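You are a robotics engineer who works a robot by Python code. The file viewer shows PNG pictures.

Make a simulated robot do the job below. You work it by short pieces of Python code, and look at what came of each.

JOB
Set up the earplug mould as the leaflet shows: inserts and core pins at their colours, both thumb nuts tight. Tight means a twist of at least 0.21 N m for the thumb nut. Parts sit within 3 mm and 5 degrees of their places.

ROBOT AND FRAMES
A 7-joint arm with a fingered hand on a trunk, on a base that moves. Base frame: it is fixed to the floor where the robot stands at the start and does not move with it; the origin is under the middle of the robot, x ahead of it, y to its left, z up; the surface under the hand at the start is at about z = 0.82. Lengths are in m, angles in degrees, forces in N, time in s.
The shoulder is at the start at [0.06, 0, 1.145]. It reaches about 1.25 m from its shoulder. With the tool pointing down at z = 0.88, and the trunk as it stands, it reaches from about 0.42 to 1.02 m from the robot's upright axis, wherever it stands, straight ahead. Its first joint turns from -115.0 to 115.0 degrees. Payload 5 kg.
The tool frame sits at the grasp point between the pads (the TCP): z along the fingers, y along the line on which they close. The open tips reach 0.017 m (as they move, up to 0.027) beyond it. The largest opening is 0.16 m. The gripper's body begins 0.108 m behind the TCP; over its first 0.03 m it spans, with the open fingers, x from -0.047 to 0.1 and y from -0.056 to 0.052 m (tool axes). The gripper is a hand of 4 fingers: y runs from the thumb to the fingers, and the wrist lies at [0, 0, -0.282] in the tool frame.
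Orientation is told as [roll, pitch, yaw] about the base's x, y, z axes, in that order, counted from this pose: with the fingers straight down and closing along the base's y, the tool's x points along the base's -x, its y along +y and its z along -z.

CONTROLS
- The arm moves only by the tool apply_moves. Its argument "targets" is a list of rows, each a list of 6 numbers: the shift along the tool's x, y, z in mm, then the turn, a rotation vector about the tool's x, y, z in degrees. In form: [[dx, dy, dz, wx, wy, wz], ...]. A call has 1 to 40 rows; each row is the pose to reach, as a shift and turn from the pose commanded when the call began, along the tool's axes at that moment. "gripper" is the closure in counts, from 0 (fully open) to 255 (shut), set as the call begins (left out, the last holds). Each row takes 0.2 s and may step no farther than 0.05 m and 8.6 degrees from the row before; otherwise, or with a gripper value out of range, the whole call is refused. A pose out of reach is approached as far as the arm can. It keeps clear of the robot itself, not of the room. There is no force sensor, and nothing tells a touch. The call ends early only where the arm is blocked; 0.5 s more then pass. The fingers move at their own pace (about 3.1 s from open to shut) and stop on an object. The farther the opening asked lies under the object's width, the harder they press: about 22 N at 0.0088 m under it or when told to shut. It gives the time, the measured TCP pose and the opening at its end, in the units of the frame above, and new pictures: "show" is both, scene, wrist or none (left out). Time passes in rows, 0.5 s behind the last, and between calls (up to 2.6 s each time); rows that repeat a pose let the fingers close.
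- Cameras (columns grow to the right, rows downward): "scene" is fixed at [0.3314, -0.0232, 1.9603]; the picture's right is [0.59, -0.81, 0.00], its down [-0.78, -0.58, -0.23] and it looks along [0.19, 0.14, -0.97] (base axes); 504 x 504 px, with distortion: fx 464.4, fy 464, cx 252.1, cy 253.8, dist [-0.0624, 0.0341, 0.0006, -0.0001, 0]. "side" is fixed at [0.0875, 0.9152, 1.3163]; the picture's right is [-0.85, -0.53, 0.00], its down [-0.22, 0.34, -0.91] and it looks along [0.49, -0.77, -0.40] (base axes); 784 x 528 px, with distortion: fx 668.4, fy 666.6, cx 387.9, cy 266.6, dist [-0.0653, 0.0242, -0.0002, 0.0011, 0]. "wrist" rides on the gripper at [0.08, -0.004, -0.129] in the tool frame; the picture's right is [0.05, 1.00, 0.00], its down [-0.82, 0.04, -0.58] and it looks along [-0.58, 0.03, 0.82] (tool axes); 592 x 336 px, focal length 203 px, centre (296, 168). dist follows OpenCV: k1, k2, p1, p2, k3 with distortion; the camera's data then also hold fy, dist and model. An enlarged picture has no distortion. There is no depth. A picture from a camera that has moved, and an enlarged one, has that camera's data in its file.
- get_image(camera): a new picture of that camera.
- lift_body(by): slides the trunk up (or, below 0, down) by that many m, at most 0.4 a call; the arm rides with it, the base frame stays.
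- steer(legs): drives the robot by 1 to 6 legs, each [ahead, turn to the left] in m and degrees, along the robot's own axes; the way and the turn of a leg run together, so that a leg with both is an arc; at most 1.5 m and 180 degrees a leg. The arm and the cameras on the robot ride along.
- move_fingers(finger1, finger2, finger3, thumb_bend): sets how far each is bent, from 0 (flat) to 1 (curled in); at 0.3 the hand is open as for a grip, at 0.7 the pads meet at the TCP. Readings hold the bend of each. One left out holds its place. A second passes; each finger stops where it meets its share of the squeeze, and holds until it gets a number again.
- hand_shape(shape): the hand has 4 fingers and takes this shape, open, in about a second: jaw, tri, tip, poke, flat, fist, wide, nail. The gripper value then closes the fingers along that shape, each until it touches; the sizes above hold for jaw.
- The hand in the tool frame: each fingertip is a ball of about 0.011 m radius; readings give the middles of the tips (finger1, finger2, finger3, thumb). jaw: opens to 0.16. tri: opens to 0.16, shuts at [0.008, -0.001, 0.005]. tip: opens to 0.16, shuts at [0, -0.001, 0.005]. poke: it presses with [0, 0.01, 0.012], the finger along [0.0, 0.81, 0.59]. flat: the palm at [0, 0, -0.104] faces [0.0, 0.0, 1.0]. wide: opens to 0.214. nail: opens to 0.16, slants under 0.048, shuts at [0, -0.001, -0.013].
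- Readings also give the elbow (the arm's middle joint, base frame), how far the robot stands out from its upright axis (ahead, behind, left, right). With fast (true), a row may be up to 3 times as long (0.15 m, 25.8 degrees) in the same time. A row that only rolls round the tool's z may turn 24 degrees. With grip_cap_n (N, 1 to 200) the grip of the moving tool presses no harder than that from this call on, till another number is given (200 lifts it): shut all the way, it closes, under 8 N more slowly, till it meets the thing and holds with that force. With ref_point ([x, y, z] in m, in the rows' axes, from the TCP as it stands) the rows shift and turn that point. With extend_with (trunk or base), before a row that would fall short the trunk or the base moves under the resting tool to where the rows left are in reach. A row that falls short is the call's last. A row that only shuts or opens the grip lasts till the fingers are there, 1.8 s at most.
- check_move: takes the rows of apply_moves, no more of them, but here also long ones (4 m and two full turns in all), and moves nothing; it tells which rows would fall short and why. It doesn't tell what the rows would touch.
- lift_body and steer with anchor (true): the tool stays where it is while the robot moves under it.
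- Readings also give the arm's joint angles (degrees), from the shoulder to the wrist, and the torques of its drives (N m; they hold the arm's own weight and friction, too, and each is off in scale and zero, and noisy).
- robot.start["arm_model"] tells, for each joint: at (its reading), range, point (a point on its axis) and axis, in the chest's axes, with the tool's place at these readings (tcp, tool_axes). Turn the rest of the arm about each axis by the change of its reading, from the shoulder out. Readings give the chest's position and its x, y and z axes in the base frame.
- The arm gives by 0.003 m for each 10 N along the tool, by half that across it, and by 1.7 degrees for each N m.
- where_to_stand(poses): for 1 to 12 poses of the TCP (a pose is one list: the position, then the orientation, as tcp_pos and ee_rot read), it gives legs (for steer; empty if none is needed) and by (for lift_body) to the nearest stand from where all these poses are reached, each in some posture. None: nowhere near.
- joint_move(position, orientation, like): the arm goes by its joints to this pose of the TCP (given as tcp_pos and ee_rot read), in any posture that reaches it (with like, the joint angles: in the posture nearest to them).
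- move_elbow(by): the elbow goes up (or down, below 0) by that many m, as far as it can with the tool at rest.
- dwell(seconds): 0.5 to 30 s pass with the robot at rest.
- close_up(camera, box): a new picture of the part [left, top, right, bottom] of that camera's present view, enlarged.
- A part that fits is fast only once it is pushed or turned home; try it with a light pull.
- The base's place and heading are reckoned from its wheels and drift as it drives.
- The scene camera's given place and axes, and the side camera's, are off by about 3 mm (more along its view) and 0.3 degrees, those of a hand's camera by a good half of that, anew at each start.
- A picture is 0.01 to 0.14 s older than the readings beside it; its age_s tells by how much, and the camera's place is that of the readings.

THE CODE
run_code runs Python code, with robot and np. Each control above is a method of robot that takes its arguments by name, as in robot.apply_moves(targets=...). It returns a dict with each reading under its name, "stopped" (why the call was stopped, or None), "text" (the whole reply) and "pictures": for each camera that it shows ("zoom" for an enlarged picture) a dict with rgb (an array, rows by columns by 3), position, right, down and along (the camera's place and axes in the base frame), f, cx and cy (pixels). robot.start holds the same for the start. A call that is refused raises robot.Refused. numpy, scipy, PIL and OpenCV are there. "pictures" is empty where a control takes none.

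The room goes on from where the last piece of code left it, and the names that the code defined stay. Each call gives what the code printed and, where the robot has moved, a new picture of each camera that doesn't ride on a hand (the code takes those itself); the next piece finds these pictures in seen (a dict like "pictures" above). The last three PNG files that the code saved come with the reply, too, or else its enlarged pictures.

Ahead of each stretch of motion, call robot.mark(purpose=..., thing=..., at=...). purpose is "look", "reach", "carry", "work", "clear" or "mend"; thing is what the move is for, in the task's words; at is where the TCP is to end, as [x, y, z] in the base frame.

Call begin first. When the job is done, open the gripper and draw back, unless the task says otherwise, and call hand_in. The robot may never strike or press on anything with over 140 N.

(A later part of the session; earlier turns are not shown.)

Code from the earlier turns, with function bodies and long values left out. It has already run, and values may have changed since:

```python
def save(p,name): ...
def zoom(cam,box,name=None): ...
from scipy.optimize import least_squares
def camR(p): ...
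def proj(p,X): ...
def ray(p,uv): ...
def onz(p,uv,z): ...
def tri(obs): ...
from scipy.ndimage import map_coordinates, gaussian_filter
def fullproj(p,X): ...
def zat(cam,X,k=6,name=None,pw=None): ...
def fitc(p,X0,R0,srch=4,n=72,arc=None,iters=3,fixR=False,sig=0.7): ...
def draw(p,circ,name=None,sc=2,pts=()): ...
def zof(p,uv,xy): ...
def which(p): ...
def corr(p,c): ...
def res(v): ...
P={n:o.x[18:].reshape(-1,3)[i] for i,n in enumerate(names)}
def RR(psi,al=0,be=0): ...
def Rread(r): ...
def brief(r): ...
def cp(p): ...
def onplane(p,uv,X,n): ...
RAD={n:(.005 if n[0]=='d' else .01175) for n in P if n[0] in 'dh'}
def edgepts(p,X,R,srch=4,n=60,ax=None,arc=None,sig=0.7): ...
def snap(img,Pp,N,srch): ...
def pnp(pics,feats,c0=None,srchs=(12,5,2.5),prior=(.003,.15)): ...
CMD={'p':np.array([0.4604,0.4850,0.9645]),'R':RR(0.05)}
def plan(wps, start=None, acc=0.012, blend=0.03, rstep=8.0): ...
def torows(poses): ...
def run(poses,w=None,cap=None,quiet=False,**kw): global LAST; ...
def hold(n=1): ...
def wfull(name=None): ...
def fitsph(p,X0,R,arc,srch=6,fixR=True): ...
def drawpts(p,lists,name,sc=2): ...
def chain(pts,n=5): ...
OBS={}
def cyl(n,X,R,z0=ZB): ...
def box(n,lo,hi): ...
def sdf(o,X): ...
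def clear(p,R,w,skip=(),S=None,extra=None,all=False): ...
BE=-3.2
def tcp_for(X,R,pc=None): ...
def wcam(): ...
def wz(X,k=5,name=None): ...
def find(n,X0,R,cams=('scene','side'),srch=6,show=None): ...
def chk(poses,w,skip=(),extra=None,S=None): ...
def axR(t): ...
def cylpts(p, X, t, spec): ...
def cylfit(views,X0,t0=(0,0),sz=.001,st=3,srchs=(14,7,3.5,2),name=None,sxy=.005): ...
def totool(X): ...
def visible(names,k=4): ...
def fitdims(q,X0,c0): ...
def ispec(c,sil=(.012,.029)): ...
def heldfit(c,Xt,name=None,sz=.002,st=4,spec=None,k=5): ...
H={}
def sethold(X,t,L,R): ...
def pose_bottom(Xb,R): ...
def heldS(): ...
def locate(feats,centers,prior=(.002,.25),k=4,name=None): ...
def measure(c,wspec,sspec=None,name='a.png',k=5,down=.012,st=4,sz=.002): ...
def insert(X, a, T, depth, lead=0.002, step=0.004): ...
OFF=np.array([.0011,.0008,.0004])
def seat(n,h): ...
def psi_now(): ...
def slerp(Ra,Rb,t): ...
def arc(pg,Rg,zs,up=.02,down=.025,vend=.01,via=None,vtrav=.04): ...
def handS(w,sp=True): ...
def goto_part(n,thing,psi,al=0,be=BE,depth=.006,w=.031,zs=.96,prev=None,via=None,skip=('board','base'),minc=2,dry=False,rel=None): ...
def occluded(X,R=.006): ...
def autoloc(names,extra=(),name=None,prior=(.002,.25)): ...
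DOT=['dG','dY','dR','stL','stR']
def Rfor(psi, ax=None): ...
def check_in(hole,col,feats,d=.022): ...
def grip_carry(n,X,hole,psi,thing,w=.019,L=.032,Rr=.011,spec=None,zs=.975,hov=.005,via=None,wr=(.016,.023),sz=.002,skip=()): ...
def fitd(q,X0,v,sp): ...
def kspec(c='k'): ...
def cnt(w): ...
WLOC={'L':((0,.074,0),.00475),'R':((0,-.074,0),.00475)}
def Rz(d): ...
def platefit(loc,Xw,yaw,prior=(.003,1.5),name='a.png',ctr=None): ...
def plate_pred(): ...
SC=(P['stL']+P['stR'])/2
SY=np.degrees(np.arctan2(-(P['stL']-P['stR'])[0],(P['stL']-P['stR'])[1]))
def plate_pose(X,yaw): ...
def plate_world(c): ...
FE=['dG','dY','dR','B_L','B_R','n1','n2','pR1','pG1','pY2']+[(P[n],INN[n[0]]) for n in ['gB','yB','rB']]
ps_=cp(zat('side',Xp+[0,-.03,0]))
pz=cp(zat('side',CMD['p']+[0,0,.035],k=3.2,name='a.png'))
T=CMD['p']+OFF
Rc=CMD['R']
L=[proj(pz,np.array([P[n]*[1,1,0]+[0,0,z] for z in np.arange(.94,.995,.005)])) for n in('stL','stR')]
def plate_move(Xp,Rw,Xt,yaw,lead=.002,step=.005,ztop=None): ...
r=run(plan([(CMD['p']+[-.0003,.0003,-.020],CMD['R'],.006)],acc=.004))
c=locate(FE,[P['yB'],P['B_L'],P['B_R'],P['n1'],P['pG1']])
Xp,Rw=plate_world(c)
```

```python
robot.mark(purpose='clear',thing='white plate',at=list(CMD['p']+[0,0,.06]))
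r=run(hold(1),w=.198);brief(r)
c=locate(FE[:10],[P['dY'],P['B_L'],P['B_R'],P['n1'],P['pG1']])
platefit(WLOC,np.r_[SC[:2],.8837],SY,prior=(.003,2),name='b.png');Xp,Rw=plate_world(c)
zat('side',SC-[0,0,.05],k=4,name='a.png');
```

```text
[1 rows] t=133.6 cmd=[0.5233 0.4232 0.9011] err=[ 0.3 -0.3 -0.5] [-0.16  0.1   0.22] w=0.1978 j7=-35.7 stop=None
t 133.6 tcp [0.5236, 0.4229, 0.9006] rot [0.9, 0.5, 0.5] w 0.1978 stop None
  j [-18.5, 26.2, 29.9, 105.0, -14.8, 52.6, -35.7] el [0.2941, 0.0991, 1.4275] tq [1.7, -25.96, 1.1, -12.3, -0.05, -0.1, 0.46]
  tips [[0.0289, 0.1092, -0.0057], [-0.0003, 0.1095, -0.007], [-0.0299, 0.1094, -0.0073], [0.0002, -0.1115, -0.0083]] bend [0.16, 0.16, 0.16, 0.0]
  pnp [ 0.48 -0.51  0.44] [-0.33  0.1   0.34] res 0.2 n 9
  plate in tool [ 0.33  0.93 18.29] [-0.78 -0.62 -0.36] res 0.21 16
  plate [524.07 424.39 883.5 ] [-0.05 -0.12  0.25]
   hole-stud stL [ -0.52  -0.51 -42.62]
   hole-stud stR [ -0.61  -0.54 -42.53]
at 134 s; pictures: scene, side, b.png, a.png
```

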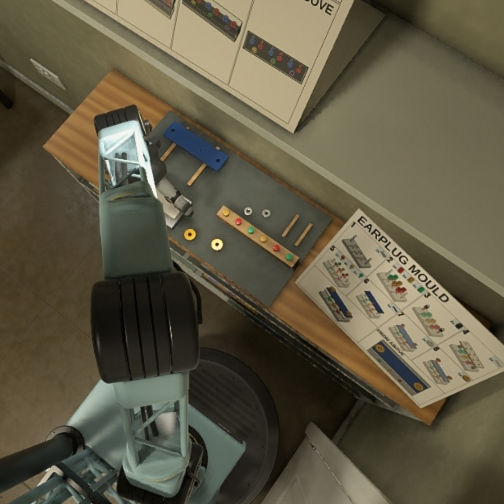

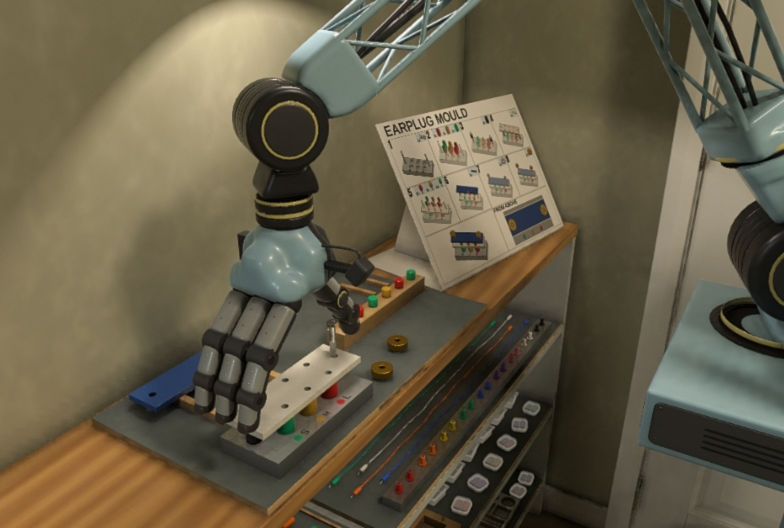

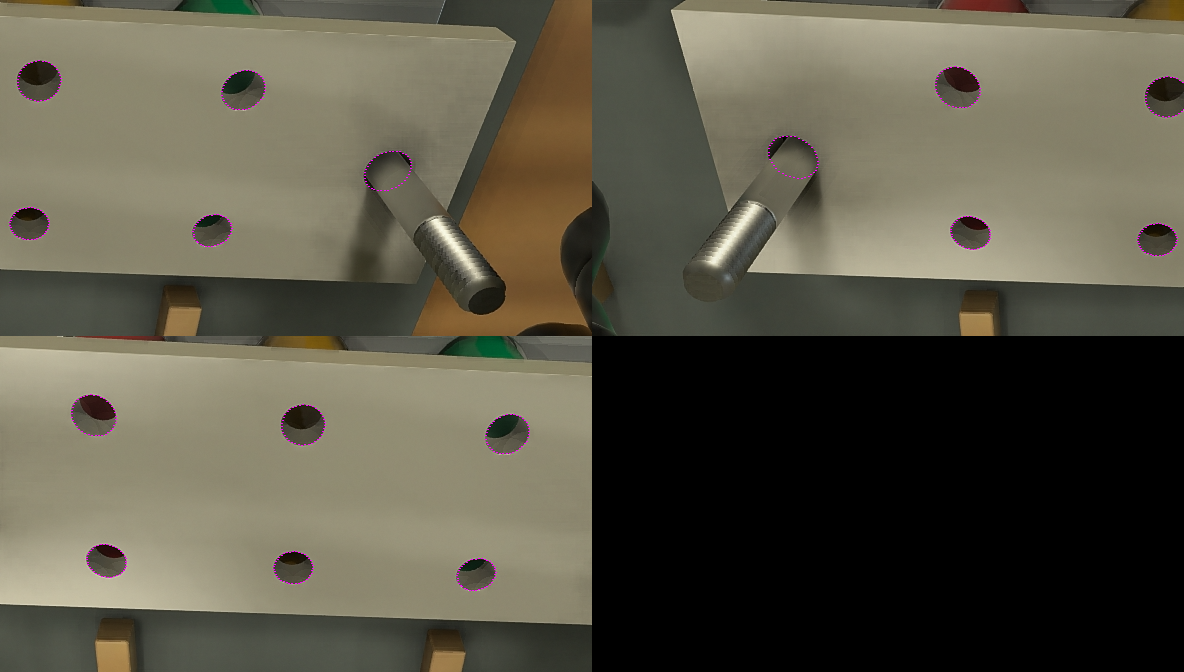

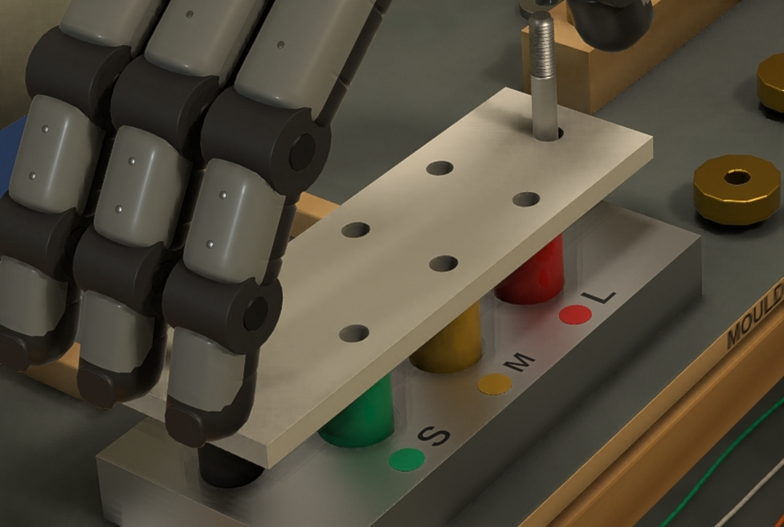

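```python
WP=np.array([.5241,.4244,.8835]);WYAW=.27
for n in ['G0','G1','Y0','Y1','R0','R1']:P['m'+n]=WP+Rz(WYAW)@np.array(WLOC[n][0]);RAD['m'+n]=.00415
box('white',WP-[.029,.09,.008],WP+[.029,.09,0])
MH=['mG0','mG1','mY0','mY1','mR0','mR1']
for n in ['pY1','pR1','pG1','pY2','pR2','pG2']:
    print(n,[(psi,clear(tcp_for(P[n]-[0,0,.003],RR(psi,0,BE)),RR(psi,0,BE),.023,skip=(n,'board','rack'))) for psi in (-100,-90,-75,-60,-50,50,60,75,90)])
OB2=dict(OBS)
for h in MH:
    for g in MH:
        if g!=h:cyl('x'+g,P[g]+[0,0,.0148],.0075,z0=.8835)
    s=[(clear(tcp_for(P[h]+[0,0,.0148+.007-.003],RR(psi,0,BE)),RR(psi,0,BE),.021,skip=('white','board')),psi) for psi in range(-140,100,4)]
    print(h,[s[i] for i in range(1,len(s)-1) if s[i][0][0]>=s[i-1][0][0] and s[i][0][0]>s[i+1][0][0] and s[i][0][0]>0])
    OBS.clear();OBS.update(OB2)
```

```text
pY1 [(-100, (22.9, 'pR1')), (-90, (24.8, 'pR1')), (-75, (19.5, 'pR1')), (-60, (13.5, 'pR1')), (-50, (9.2, 'pR1')), (50, (-9.6, 'white')), (60, (-1.3, 'white')), (75, (18.1, 'n1')), (90, (18.1, 'n1'))]
pR1 [(-100, (20.9, 'pY1')), (-90, (21.0, 'w1')), (-75, (19.5, 'pG1')), (-60, (13.5, 'pG1')), (-50, (9.2, 'pG1')), (50, (8.9, 'pG1')), (60, (13.2, 'pG1')), (75, (18.3, 'w1')), (90, (16.9, 'w1'))]
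pG1 [(-100, (21.1, 'pR1')), (-90, (24.6, 'pR1')), (-75, (19.5, 'pY2')), (-60, (13.5, 'pY2')), (-50, (9.2, 'pY2')), (50, (9.1, 'pY2')), (60, (13.4, 'pY2')), (75, (18.2, 'n2')), (90, (22.5, 'n2'))]
pY2 [(-100, (21.2, 'pG1')), (-90, (24.8, 'pG1')), (-75, (19.6, 'pR2')), (-60, (13.6, 'pR2')), (-50, (9.3, 'pR2')), (50, (8.8, 'pR2')), (60, (13.1, 'pR2')), (75, (19.1, 'pR2')), (90, (24.5, 'pR2'))]
pR2 [(-100, (18.9, 'dow3')), (-90, (18.5, 'dow3')), (-75, (18.9, 'dow3')), (-60, (13.3, 'pG2')), (-50, (9.0, 'pG2')), (50, (8.9, 'pG2')), (60, (13.2, 'pG2')), (75, (15.6, 'dow3')), (90, (14.4, 'dow3'))]
pG2 [(-100, (7.5, 'leaflet')), (-90, (15.8, 'leaflet')), (-75, (18.9, 'dow4')), (-60, (15.4, 'pR2')), (-50, (10.9, 'pR2')), (50, (7.8, 'leaflet')), (60, (13.5, 'leaflet')), (75, (12.1, 'leaflet')), (90, (14.4, 'dow4'))]
mG0 [((5.4, 'xmG1'), -132), ((2.4, 'stL'), -56), ((6.7, 'xmY0'), 36)]
mG1 [((0.5, 'stL'), -124), ((6.9, 'xmY1'), -36), ((2.6, 'xmG0'), 56)]
mY0 [((8.1, 'xmY1'), -40), ((6.7, 'xmR0'), 36)]
mY1 [((6.9, 'xmR1'), -36), ((8.1, 'xmR1'), 40)]
mR0 [((1.4, 'stR'), -124), ((5.2, 'xmR1'), -48), ((3.0, 'xmG1'), -36), ((1.5, 'xmY0'), -12)]
mR1 [((1.4, 'xmY1'), 12), ((3.2, 'xmG0'), 36), ((5.4, 'xmR0'), 48)]
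at 134 s; pictures: none, as the robot has not moved
```

```python
for n in P:
    if n[0]=='p':P[n][2]=.8716
robot.mark(purpose='clear',thing='white plate',at=list(CMD['p']+[0,0,.06]))
run(plan([(CMD['p']+[0,0,.035],CMD['R'],.02,.02),(CMD['p']+[.015,-.03,.068],CMD['R'],.03)],acc=.009))
robot.mark(purpose='reach',thing='green core pin',at=[.586,.17,.873])
LAST=robot.hand_shape(shape='tip');brief(LAST)
Rg=RR(-80,0,BE);pg=tcp_for(P['pG1']-[0,0,.003],Rg)-OFF
ps=plan([(np.r_[pg[:2],.968],Rg,.03,.05),(pg+[0,0,.02],Rg,.022,.005),(pg,Rg,.007)],acc=.007);print(len(ps))
m=chk(ps,.023,skip=('rack',),S=handS(.023,False))
run(ps,w=.024)
def pspec(c='p'): return [('ring',.0075,.0005,(115,245)),('sil',.0075,.009,.014),('ring',.0075,.0148,(-65,65))]
X,t,p=heldfit('p',totool(P['pG1']),'a.png',st=.5,spec=pspec(),sz=.0005);brief(LAST)
zat('side',P['pG1'],name='b.png');
```

```text
[7 rows] t=135.5 cmd=[0.5383 0.3932 0.9691] err=[ 0.1 -0.5 -0.5] [-0.16  0.1   0.22] w=0.1979 j7=-41.3 stop=None
t 136.4 tcp [0.5386, 0.3928, 0.9685] rot [0.9, 0.5, 0.5] w 0.1595 stop None
  j [-14.2, 21.3, 31.0, 102.5, -11.3, 59.3, -41.2] el [0.2635, 0.075, 1.4437] tq [1.26, -25.96, 1.24, -12.37, 0.02, -0.01, 0.39]
  tips [[0.0295, 0.1239, -0.0135], [0.0002, 0.0908, 0.0061], [-0.0298, 0.1252, -0.0148], [0.0001, -0.0951, 0.0036]] bend [0.02, 0.3, 0.01, 0.25]
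21
min clearance (3.0, 'pG1', 19) of 21
[21 rows] t=141.0 cmd=[0.5858 0.1689 0.873 ] err=[ 0.5 -0.8 -1. ] [0.  0.  0.1] w=0.0237 j7=13.4 stop=None
  top in tool [ 0.4  -0.85  1.84] axis in tool [5.51 2.46] tilt [-5.31 -1.67] res 0.16
t 141.0 tcp [0.5863, 0.1681, 0.872] rot [3.2, 0.0, -79.9] w 0.0237 stop None
  j [-8.1, 17.5, 11.5, 119.4, -6.1, 40.5, 13.4] el [0.2487, 0.0324, 1.4604] tq [1.63, -23.86, -0.89, -10.99, -0.02, -0.11, 0.37]
  tips [[0.0304, 0.124, -0.0158], [0.0004, 0.0224, 0.0067], [-0.0305, 0.1241, -0.014], [-0.0003, -0.0248, 0.0037]] bend [0.02, 0.64, 0.01, 0.64]
at 141 s; pictures: scene, side, a.png, b.png
```

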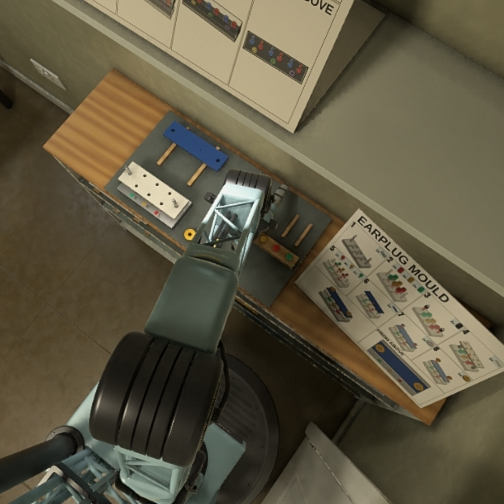

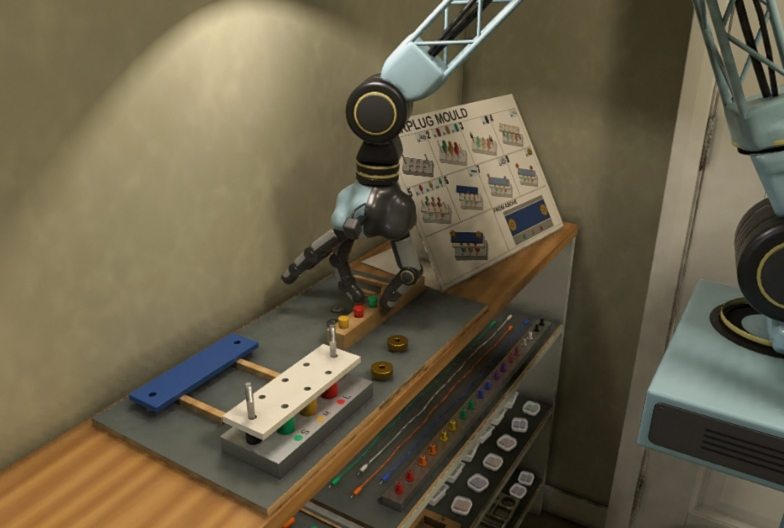

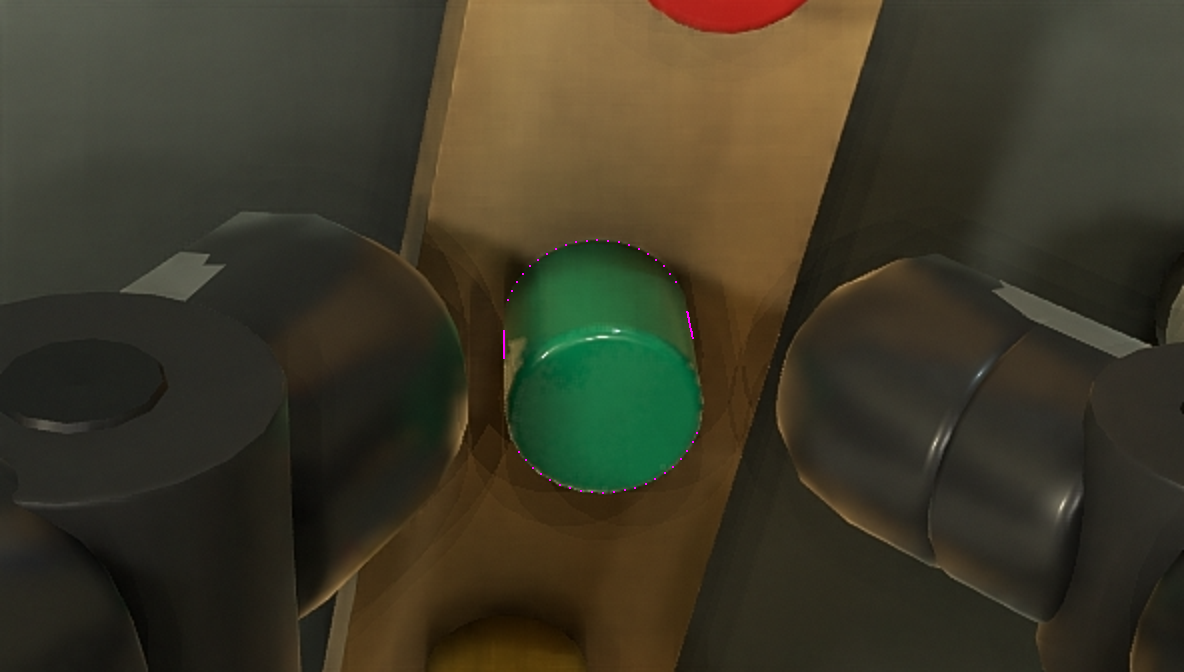

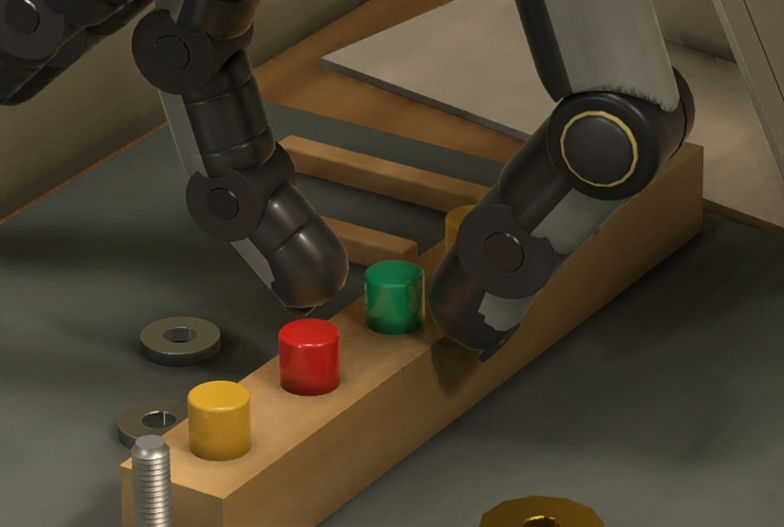

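```python
sp=lambda v:[('ring',v[2],v[3],(100,260)),('sil',v[2],.003,.011),('ring',v[2],v[4],(-75,75))]
for n in ['pR1','pY1']:
    q=cp(zat('side',P[n]));q['_g']=gaussian_filter(q['rgb'].astype(float),(.7,.7,0))
    def fitd2(q,X,v):
        v=np.array(v,float)
        for sr in(8,4,2):
            Q,T=cylpts(q,X,(0,0),sp(v));A=proj(q,Q);T=proj(q,Q+1e-5*T)-A;T/=np.linalg.norm(T,axis=1)[:,None];N=np.c_[T[:,1],-T[:,0]];E,wt=snap(q['_g'],A,N,sr)
            s=least_squares(lambda u:np.r_[wt*np.sum((proj(q,cylpts(q,X+np.r_[u[:2],0],(0,0),sp(u))[0])-E)*N,1),u[:2]*1e3],v,loss='cauchy',f_scale=.7,x_scale=1e-3);v=s.x
        return v*1e3
    print(n,fitd2(q,P[n],[0,0,.0075,.0004,.0135]))
q=wz(P['pG1']-[0,0,.006]);print('wrist',fitd(q,P['pG1'],np.r_[P['pG1'][:2],.0075,.013],lambda v:[('ring',v[2],.0004,(100,260)),('sil',v[2],.003,.011),('ring',v[2],v[3],(-75,75))]))
```

```text
pR1 [ 0.0765  0.0531  7.2696  0.0172 13.7438]
pY1 [ 0.165   0.119   7.3526  0.0571 13.6927]
wrist (array([586.1887, 169.5079,   7.4497,  13.5682]), np.float64(0.17404591223391602))
at 141 s; pictures: a.png
```

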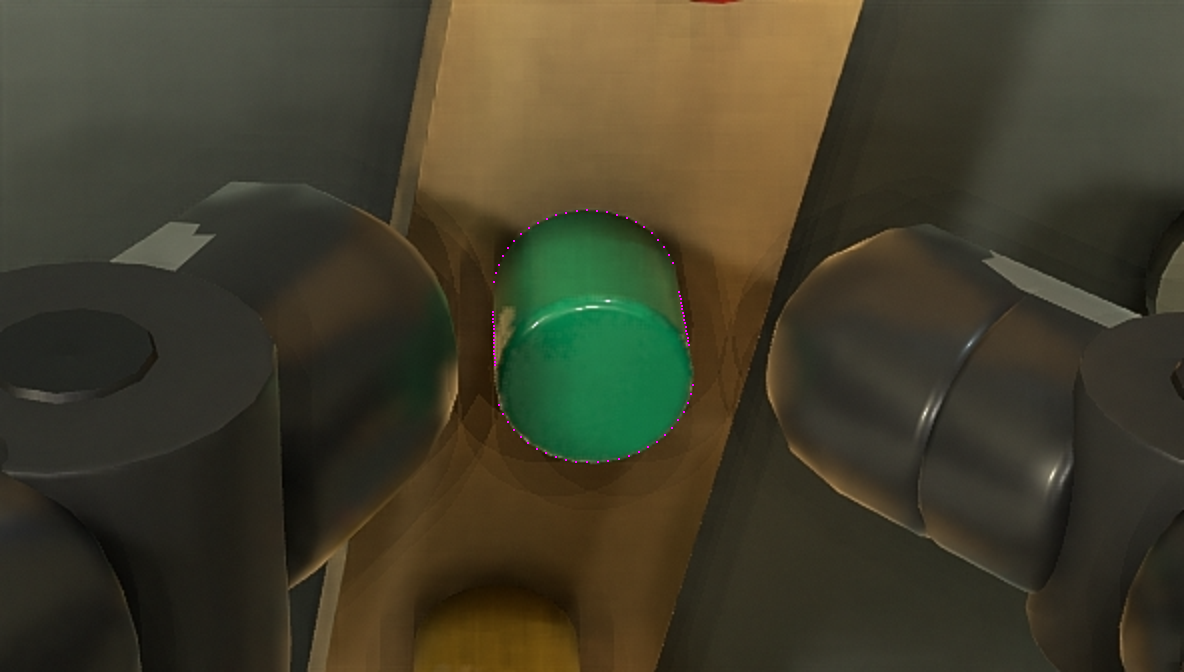

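```python
def pspec(c='p'): return [('ring',.00745,.0004,(115,245)),('sil',.00745,.008,.013),('ring',.00745,.0136,(-70,70))]
r=run(hold(1),w=.0108,cap=5);brief(r)
X,t,p=heldfit('p',totool(P['pG1']),'c.png',st=2,spec=pspec(),sz=.0005)
if .008<r['grip_width']<.016:
    Xt=totool(X)
    robot.mark(purpose='carry',thing='green core pin',at=[.5075,.4643,.905])
    r=run(plan([(CMD['p']+[0,0,.04],CMD['R'],.008)],acc=.004));brief(r)
    X,t,p=heldfit('p',Xt,'a.png',st=3,spec=pspec(),sz=.001)
    psd=cp(zat('side',X-[0,0,.015],name='b.png'))
```

```text
[1 rows] t=142.1 cmd=[0.5858 0.1689 0.873 ] err=[ 0.3 -0.8 -0.5] [0.  0.  0.1] w=0.0135 j7=13.4 stop=None
t 142.1 tcp [0.5861, 0.1681, 0.8725] rot [3.2, 0.0, -79.9] w 0.0135 stop None
  j [-8.1, 17.5, 11.5, 119.4, -6.1, 40.5, 13.4] el [0.2461, 0.0356, 1.4562] tq [1.61, -24.21, -0.29, -10.88, 0.01, -0.51, 0.35]
  tips [[0.0303, 0.1151, -0.0069], [0.0, 0.0139, 0.0052], [-0.0302, 0.1136, -0.005], [0.0006, -0.0181, 0.0022]] bend [0.11, 0.69, 0.11, 0.66]
  top in tool [-0.8   0.81  1.79] axis in tool [-3.2   6.39] tilt [2.6  3.72] res 0.2
[7 rows] t=144.0 cmd=[0.5858 0.1689 0.913 ] err=[ 0.3 -0.6 -0.3] [ 0.  -0.   0.1] w=0.0095 j7=12.3 stop=None
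t 144.0 tcp [0.5861, 0.1683, 0.9127] rot [3.2, 0.0, -79.9] w 0.0095 stop None
  j [-7.6, 14.5, 11.9, 117.5, -4.9, 45.2, 12.3] el [0.2237, 0.0337, 1.4681] tq [1.3, -22.19, 0.14, -12.17, -0.05, -0.22, 0.44]
  tips [[0.0295, 0.1215, -0.0118], [0.0006, 0.0156, 0.0052], [-0.0302, 0.1192, -0.0093], [-0.0001, -0.0173, 0.0045]] bend [0.05, 0.68, 0.05, 0.68]
  top in tool [-0.05  2.02  3.28] axis in tool [-0.29  2.68] tilt [ 0.37 -0.46] res 0.09
at 144 s; pictures: scene, side, c.png, a.png, b.png
```

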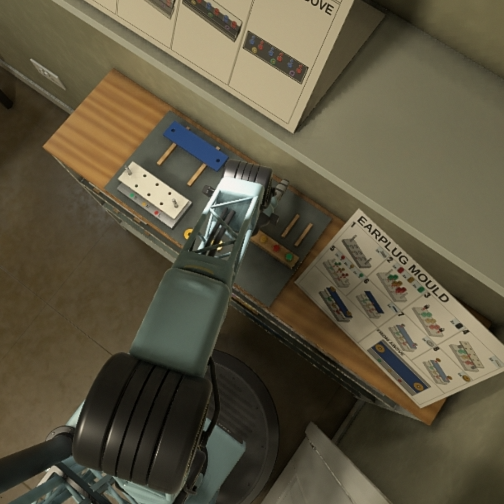

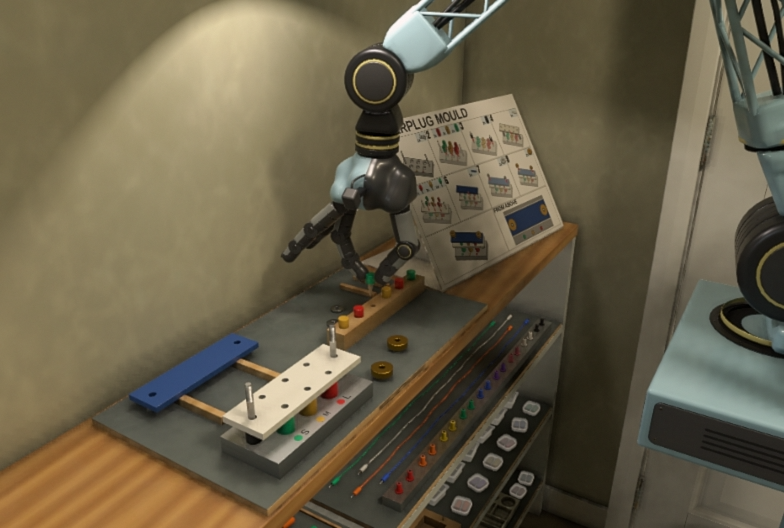

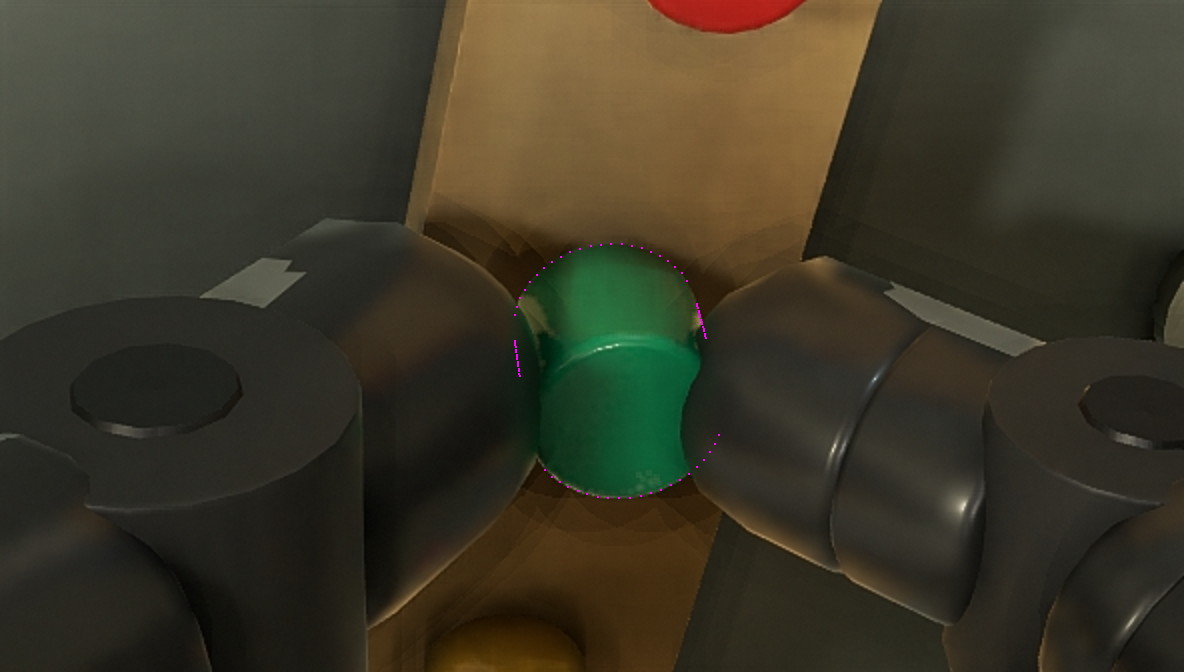

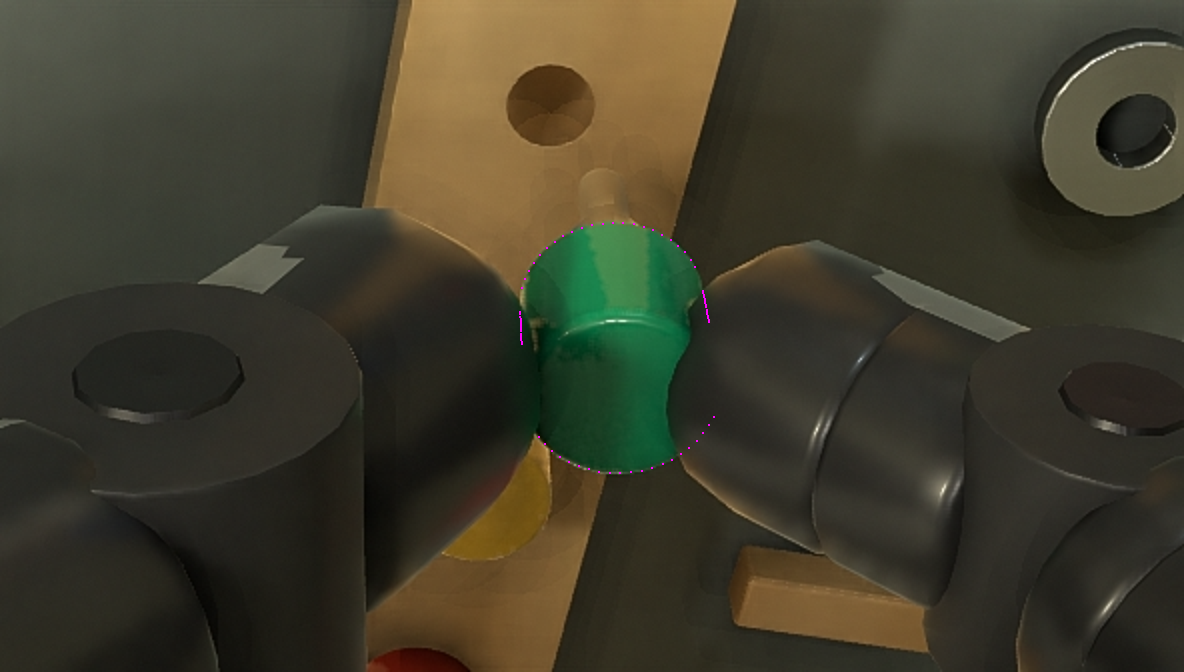

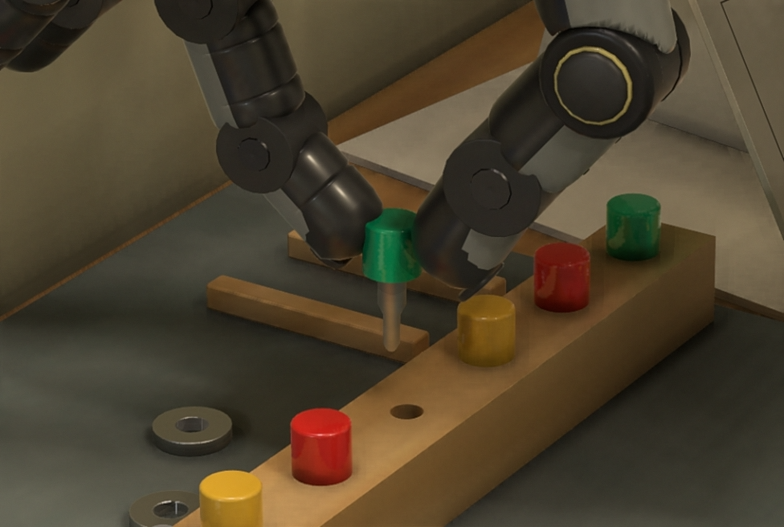

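```python
def pspec(c='p'): return [('ring',.00745,.0004,(150,210)),('ring',.00745,.0136,(-70,70))]
def pside(): return [('ring',.00745,.0136,(-60,60)),('sil',.0036,.019,.023),('sil',.0021,.027,.033)]
X,t,e=cylfit([(p,pspec()),(psd,pside())],X,sz=.001,st=3,name='b.png');print(totool(X)*1e3,np.degrees(t),e)
sethold(X,t,.036,.0075);OBS.pop('pG1')
Xt=totool(X)
r=run(plan([(CMD['p']+[0,0,.02],CMD['R'],.008)],acc=.004));brief(r)
X2,t2,p=heldfit('p',Xt,'a.png',st=3,spec=pspec(),sz=.001)
psd=cp(zat('side',X2-[0,0,.015]))
X,t,e=cylfit([(p,pspec()),(psd,pside())],X2,sz=.001,st=3,name='a.png');print(totool(X)*1e3,np.degrees(t),e)
```

```text
[0.0722 2.0614 3.1556] [ 0.7323 -1.339 ] 0.18589158889798296
[5 rows] t=145.2 cmd=[0.5858 0.1689 0.933 ] err=[ 0.4  0.7 -0.9] [ 0.  -0.   0.1] w=0.0095 j7=11.9 stop=None
t 145.2 tcp [0.5862, 0.1696, 0.9321] rot [3.2, 0.0, -79.9] w 0.0095 stop None
  j [-7.4, 13.1, 12.1, 116.5, -4.4, 47.6, 11.9] el [0.2142, 0.0307, 1.4686] tq [1.43, -22.77, -0.56, -12.43, -0.06, -0.13, 0.42]
  tips [[0.0304, 0.122, -0.0131], [0.0006, 0.0156, 0.0052], [-0.0296, 0.1188, -0.0097], [-0.0001, -0.0173, 0.0045]] bend [0.04, 0.68, 0.05, 0.68]
  top in tool [-0.03  1.91  3.03] axis in tool [-0.76  1.62] tilt [ 1.02 -1.42] res 0.15
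[-1.818   1.9577  5.0641] [ 5.5424 -0.8767] 0.22155015606217918
at 145 s; pictures: scene, side, b.png, a.png
```

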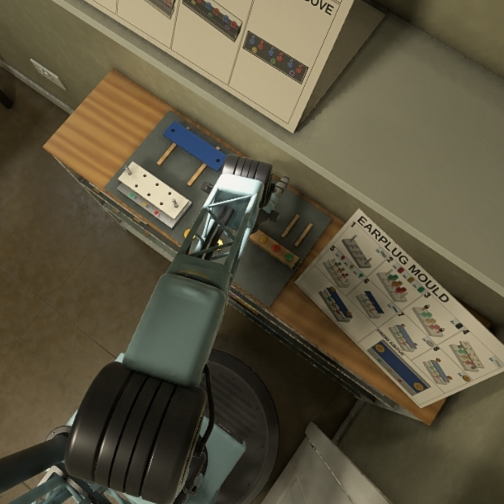

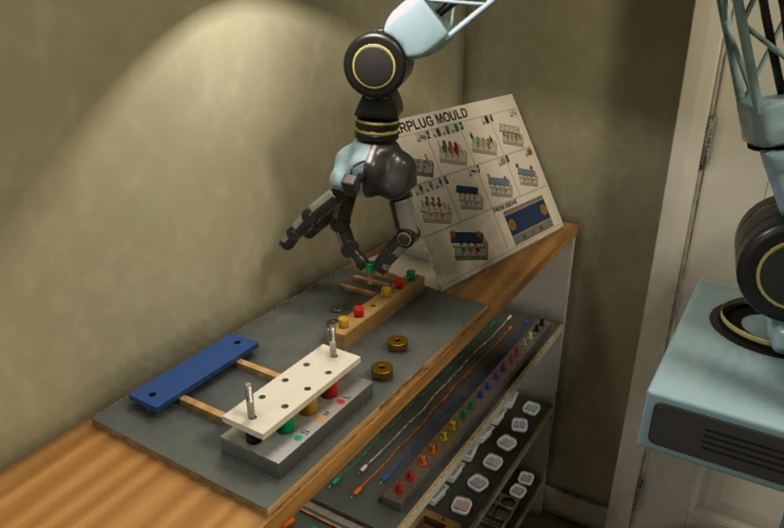

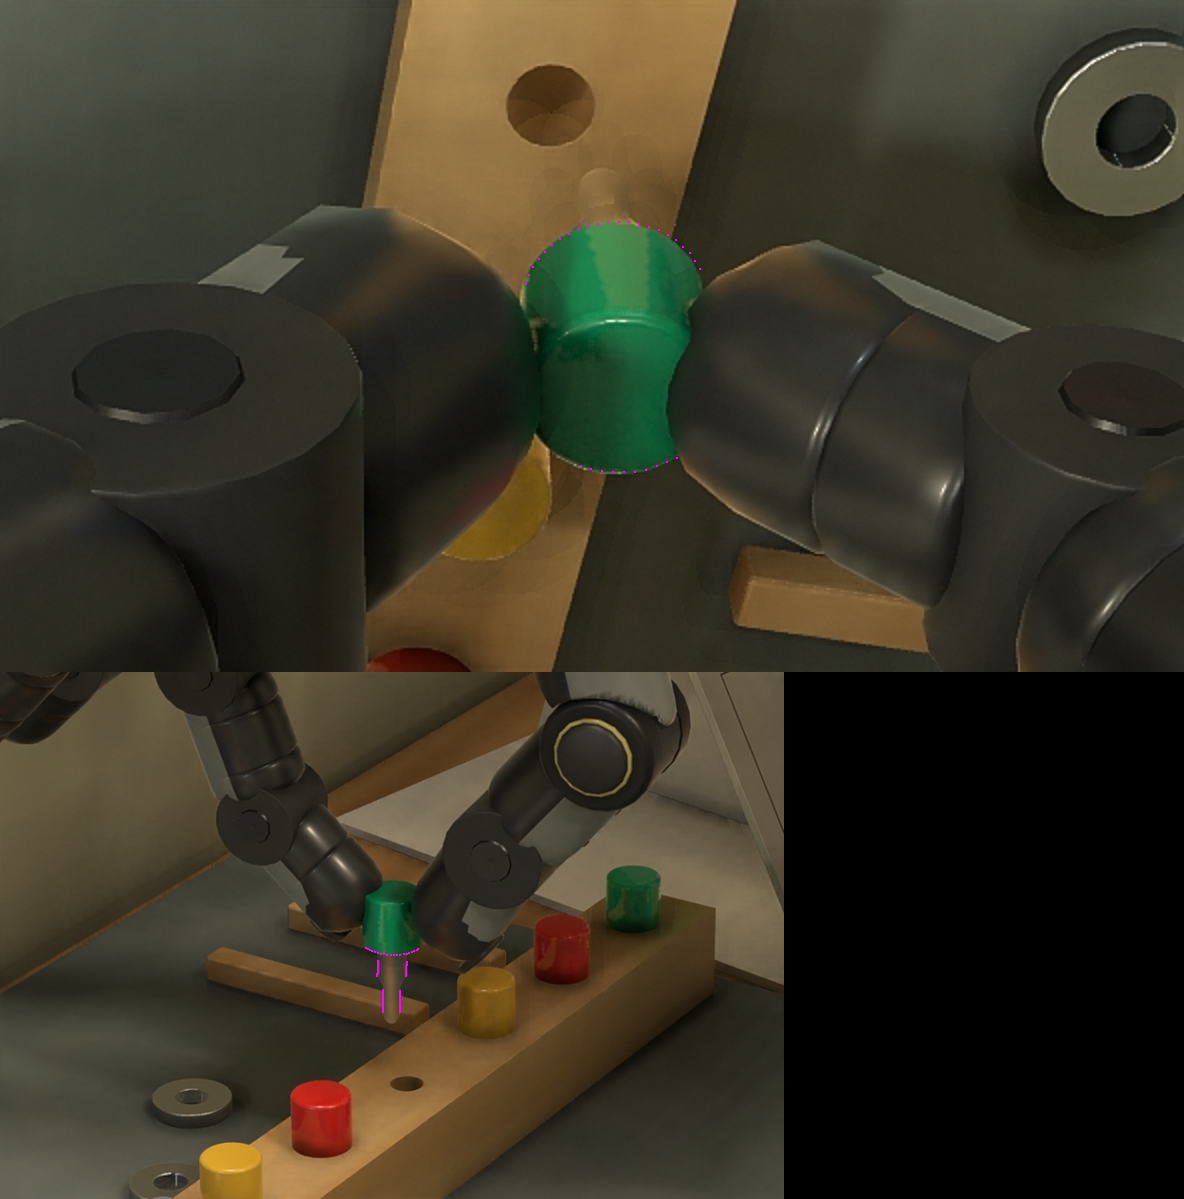

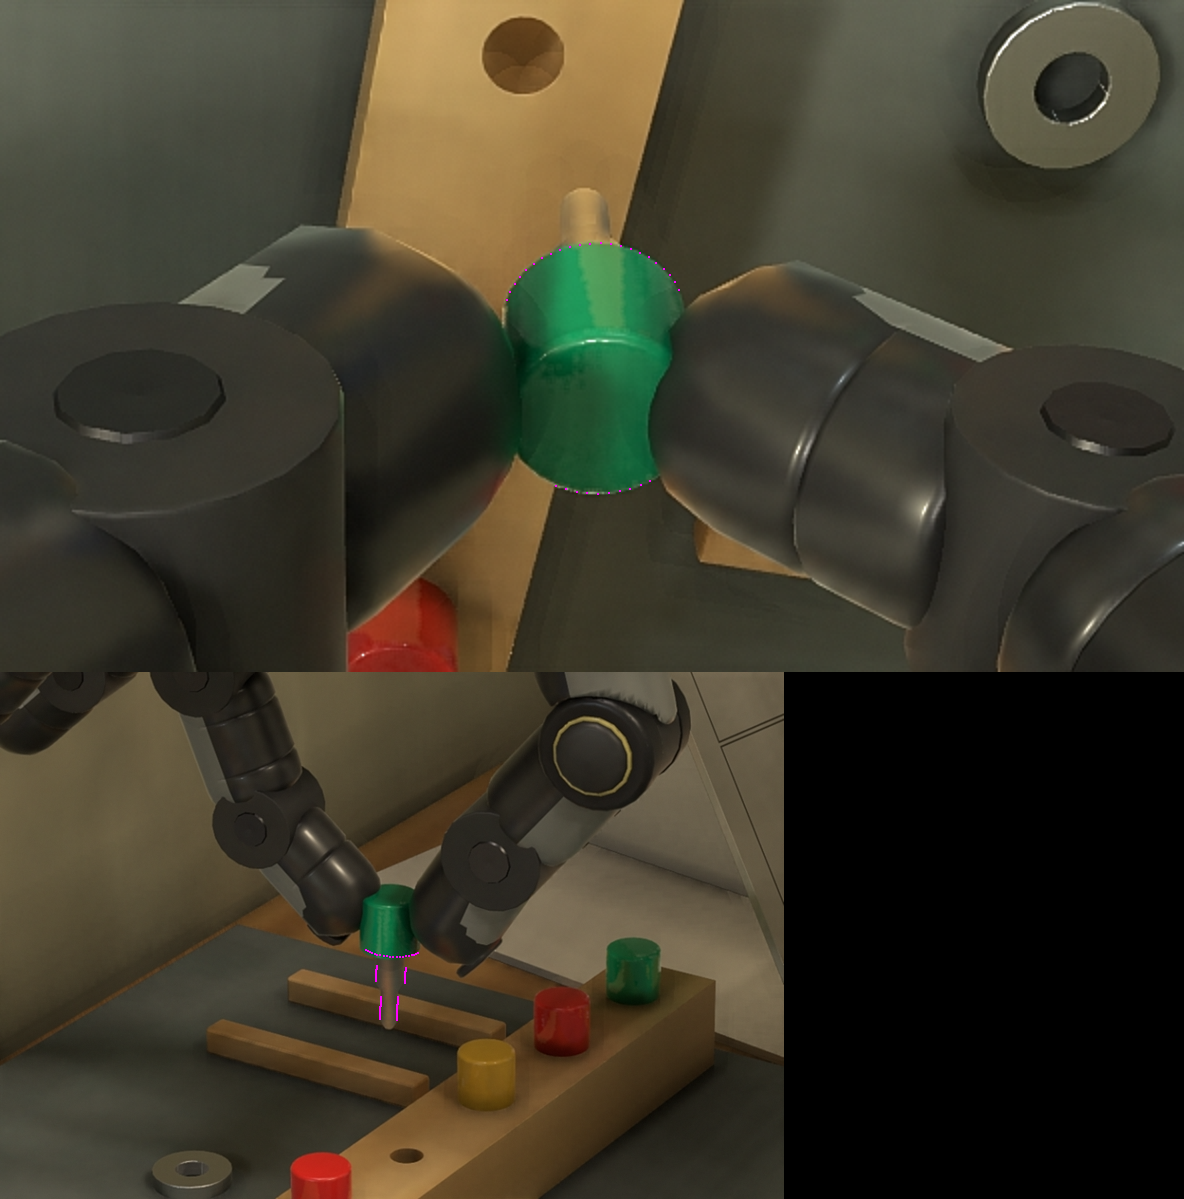

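```python
X,t,p=heldfit('p',Xt,None,st=1,spec=pspec()+[('sil',.0021,.028,.033)],sz=.0005);sethold(X,t,.036,.0075)
def pinS(): return np.array([np.r_[H['top']-H['ax']*d,r_] for d,r_ in [(.007,.0075),(.018,.004),(.024,.004),(.034,.0022)]])
Rp=Rfor(-80);ph=pose_bottom(P['mG0']+[0,0,.004],Rp);p0=CMD['p']
ps=plan([([p0[0]-.012,p0[1]+.06,.974],Rp,.035,.04),([ph[0]+.004,ph[1]-.03,.974],Rp,.04,.03),(ph+[0,0,.015],Rp,.022,.012),(ph,Rp,.010)],acc=.008)
m=chk(ps,.011,skip=('board',),extra=pinS())
if m>2:
    run(ps);wfull('c.png')
    c=autoloc(MH+DOT+['B_L','B_R','n1','n2'])
    X,a=measure(c,pspec()+[('sil',.0021,.028,.033)],pside(),down=.012,sz=.001,st=3);print(P['mG0'])
```

```text
top in tool [-0.08  1.27  3.04] axis in tool [-0.98 -1.66] tilt [ 1.81 -4.61] res 0.24
min clearance (3.8, 'white', 15) of 16
[16 rows] t=148.8 cmd=[0.5051 0.4634 0.9262] err=[ 0.5 -0.3 -0.9] [-0.13  0.02 -0.13] w=0.0096 j7=46.8 stop=None
  feats ['mG1', 'mY0', 'mR0', 'mR1', 'dG', 'stL', 'stR', 'n1', 'n2']
  pnp [ 0.34  0.69 -0.1 ] [-0.18  0.06  0.  ] res 0.21 n 14
  top [508.41 464.67 923.34] bottom [506.38 464.15 887.4 ] tilt [-0.83  3.24] res 0.24 | in tool [-0.15  2.07  3.32] [-0.88  1.59]
[0.5074 0.4643 0.8835]
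at 149 s; pictures: scene, side, c.png, a.png
```

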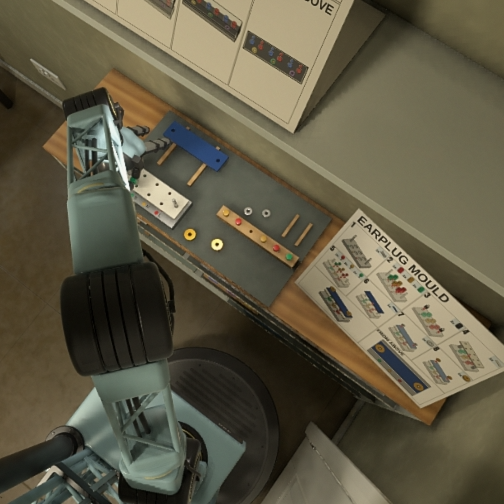

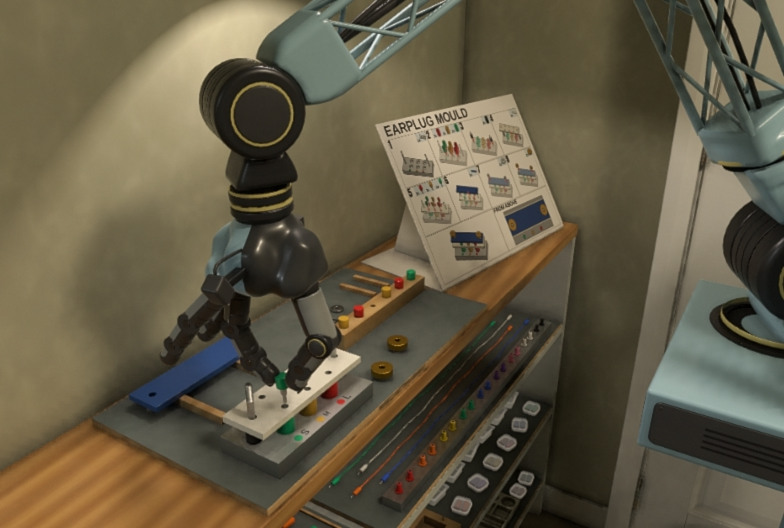

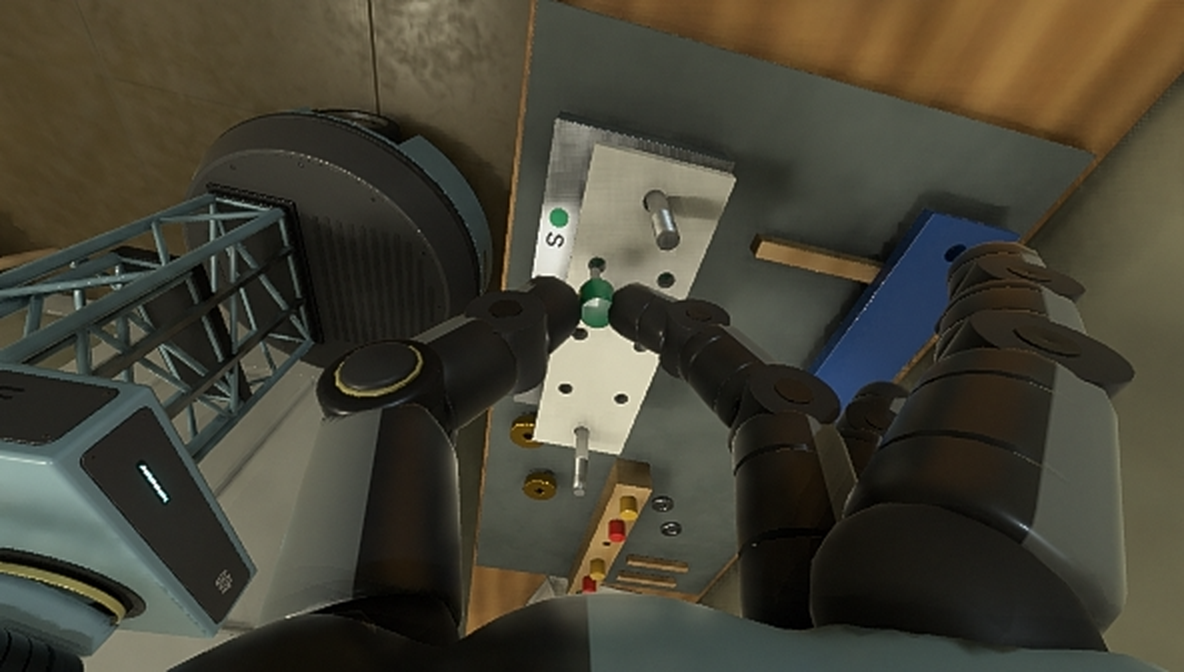

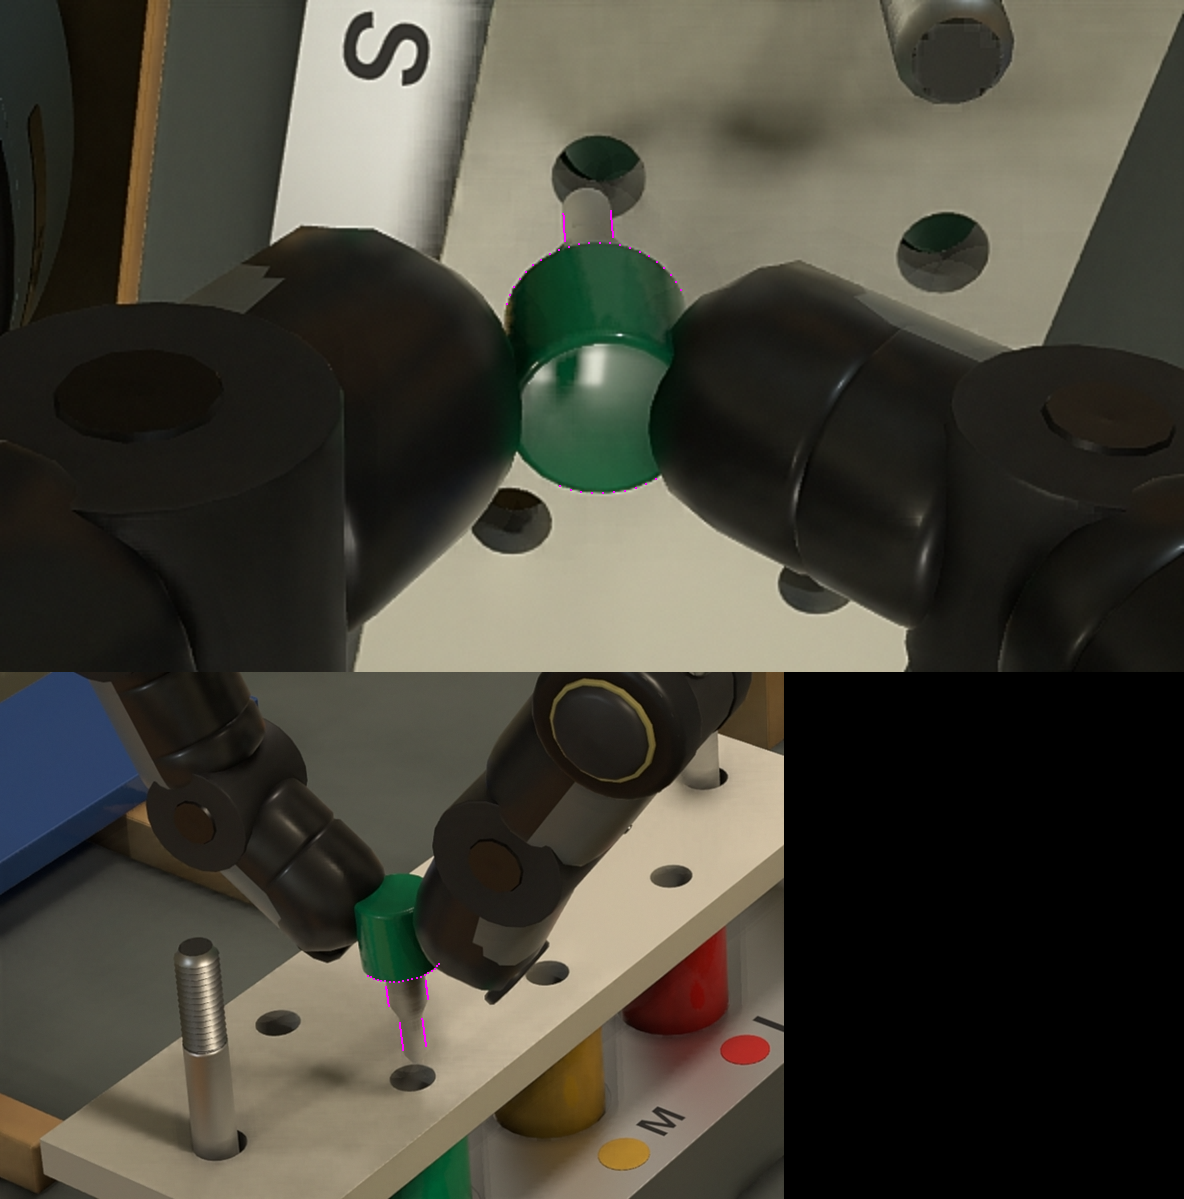

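```python
r=run(insert(X,a,P['mG0'],.0175,step=.005))
def pin_in(hole):
    c=autoloc([m for m in MH if m!=hole and 'x'+m not in OBS]+DOT+['B_L','B_R','n1','n2'])
    X,a=measure(c,pspec(),[('ring',.00745,.0136,(-50,50))],down=.008,sz=.001,st=2);B=X-a*.016
    d=(B-P[hole])*1e3;ok=np.linalg.norm(d[:2])<1.5 and d[2]<6;print('  in hole',ok,d.round(1));return ok
pin_in('mG0')
```

```text
[8 rows] t=150.9 cmd=[0.5039 0.463  0.9047] err=[ 1.  -0.4 -0.8] [ 0.04 -0.12  0.02] w=0.0096 j7=50.2 stop=None
  feats ['mY0', 'mY1', 'mR0', 'mR1', 'dG', 'stL', 'stR', 'n1', 'n2']
  pnp [-0.04 -0.63  0.81] [0.12 0.04 0.02] res 0.22 n 16
  top [507.04 463.7  902.2 ] bottom [508.28 465.33 866.26] tilt [ 2.59 -1.98] res 0.15 | in tool [-0.12  2.    3.58] [-2.8  -0.74]
  in hole True [0.2 0.1 2.7]
at 151 s; pictures: scene, side, a.png
```

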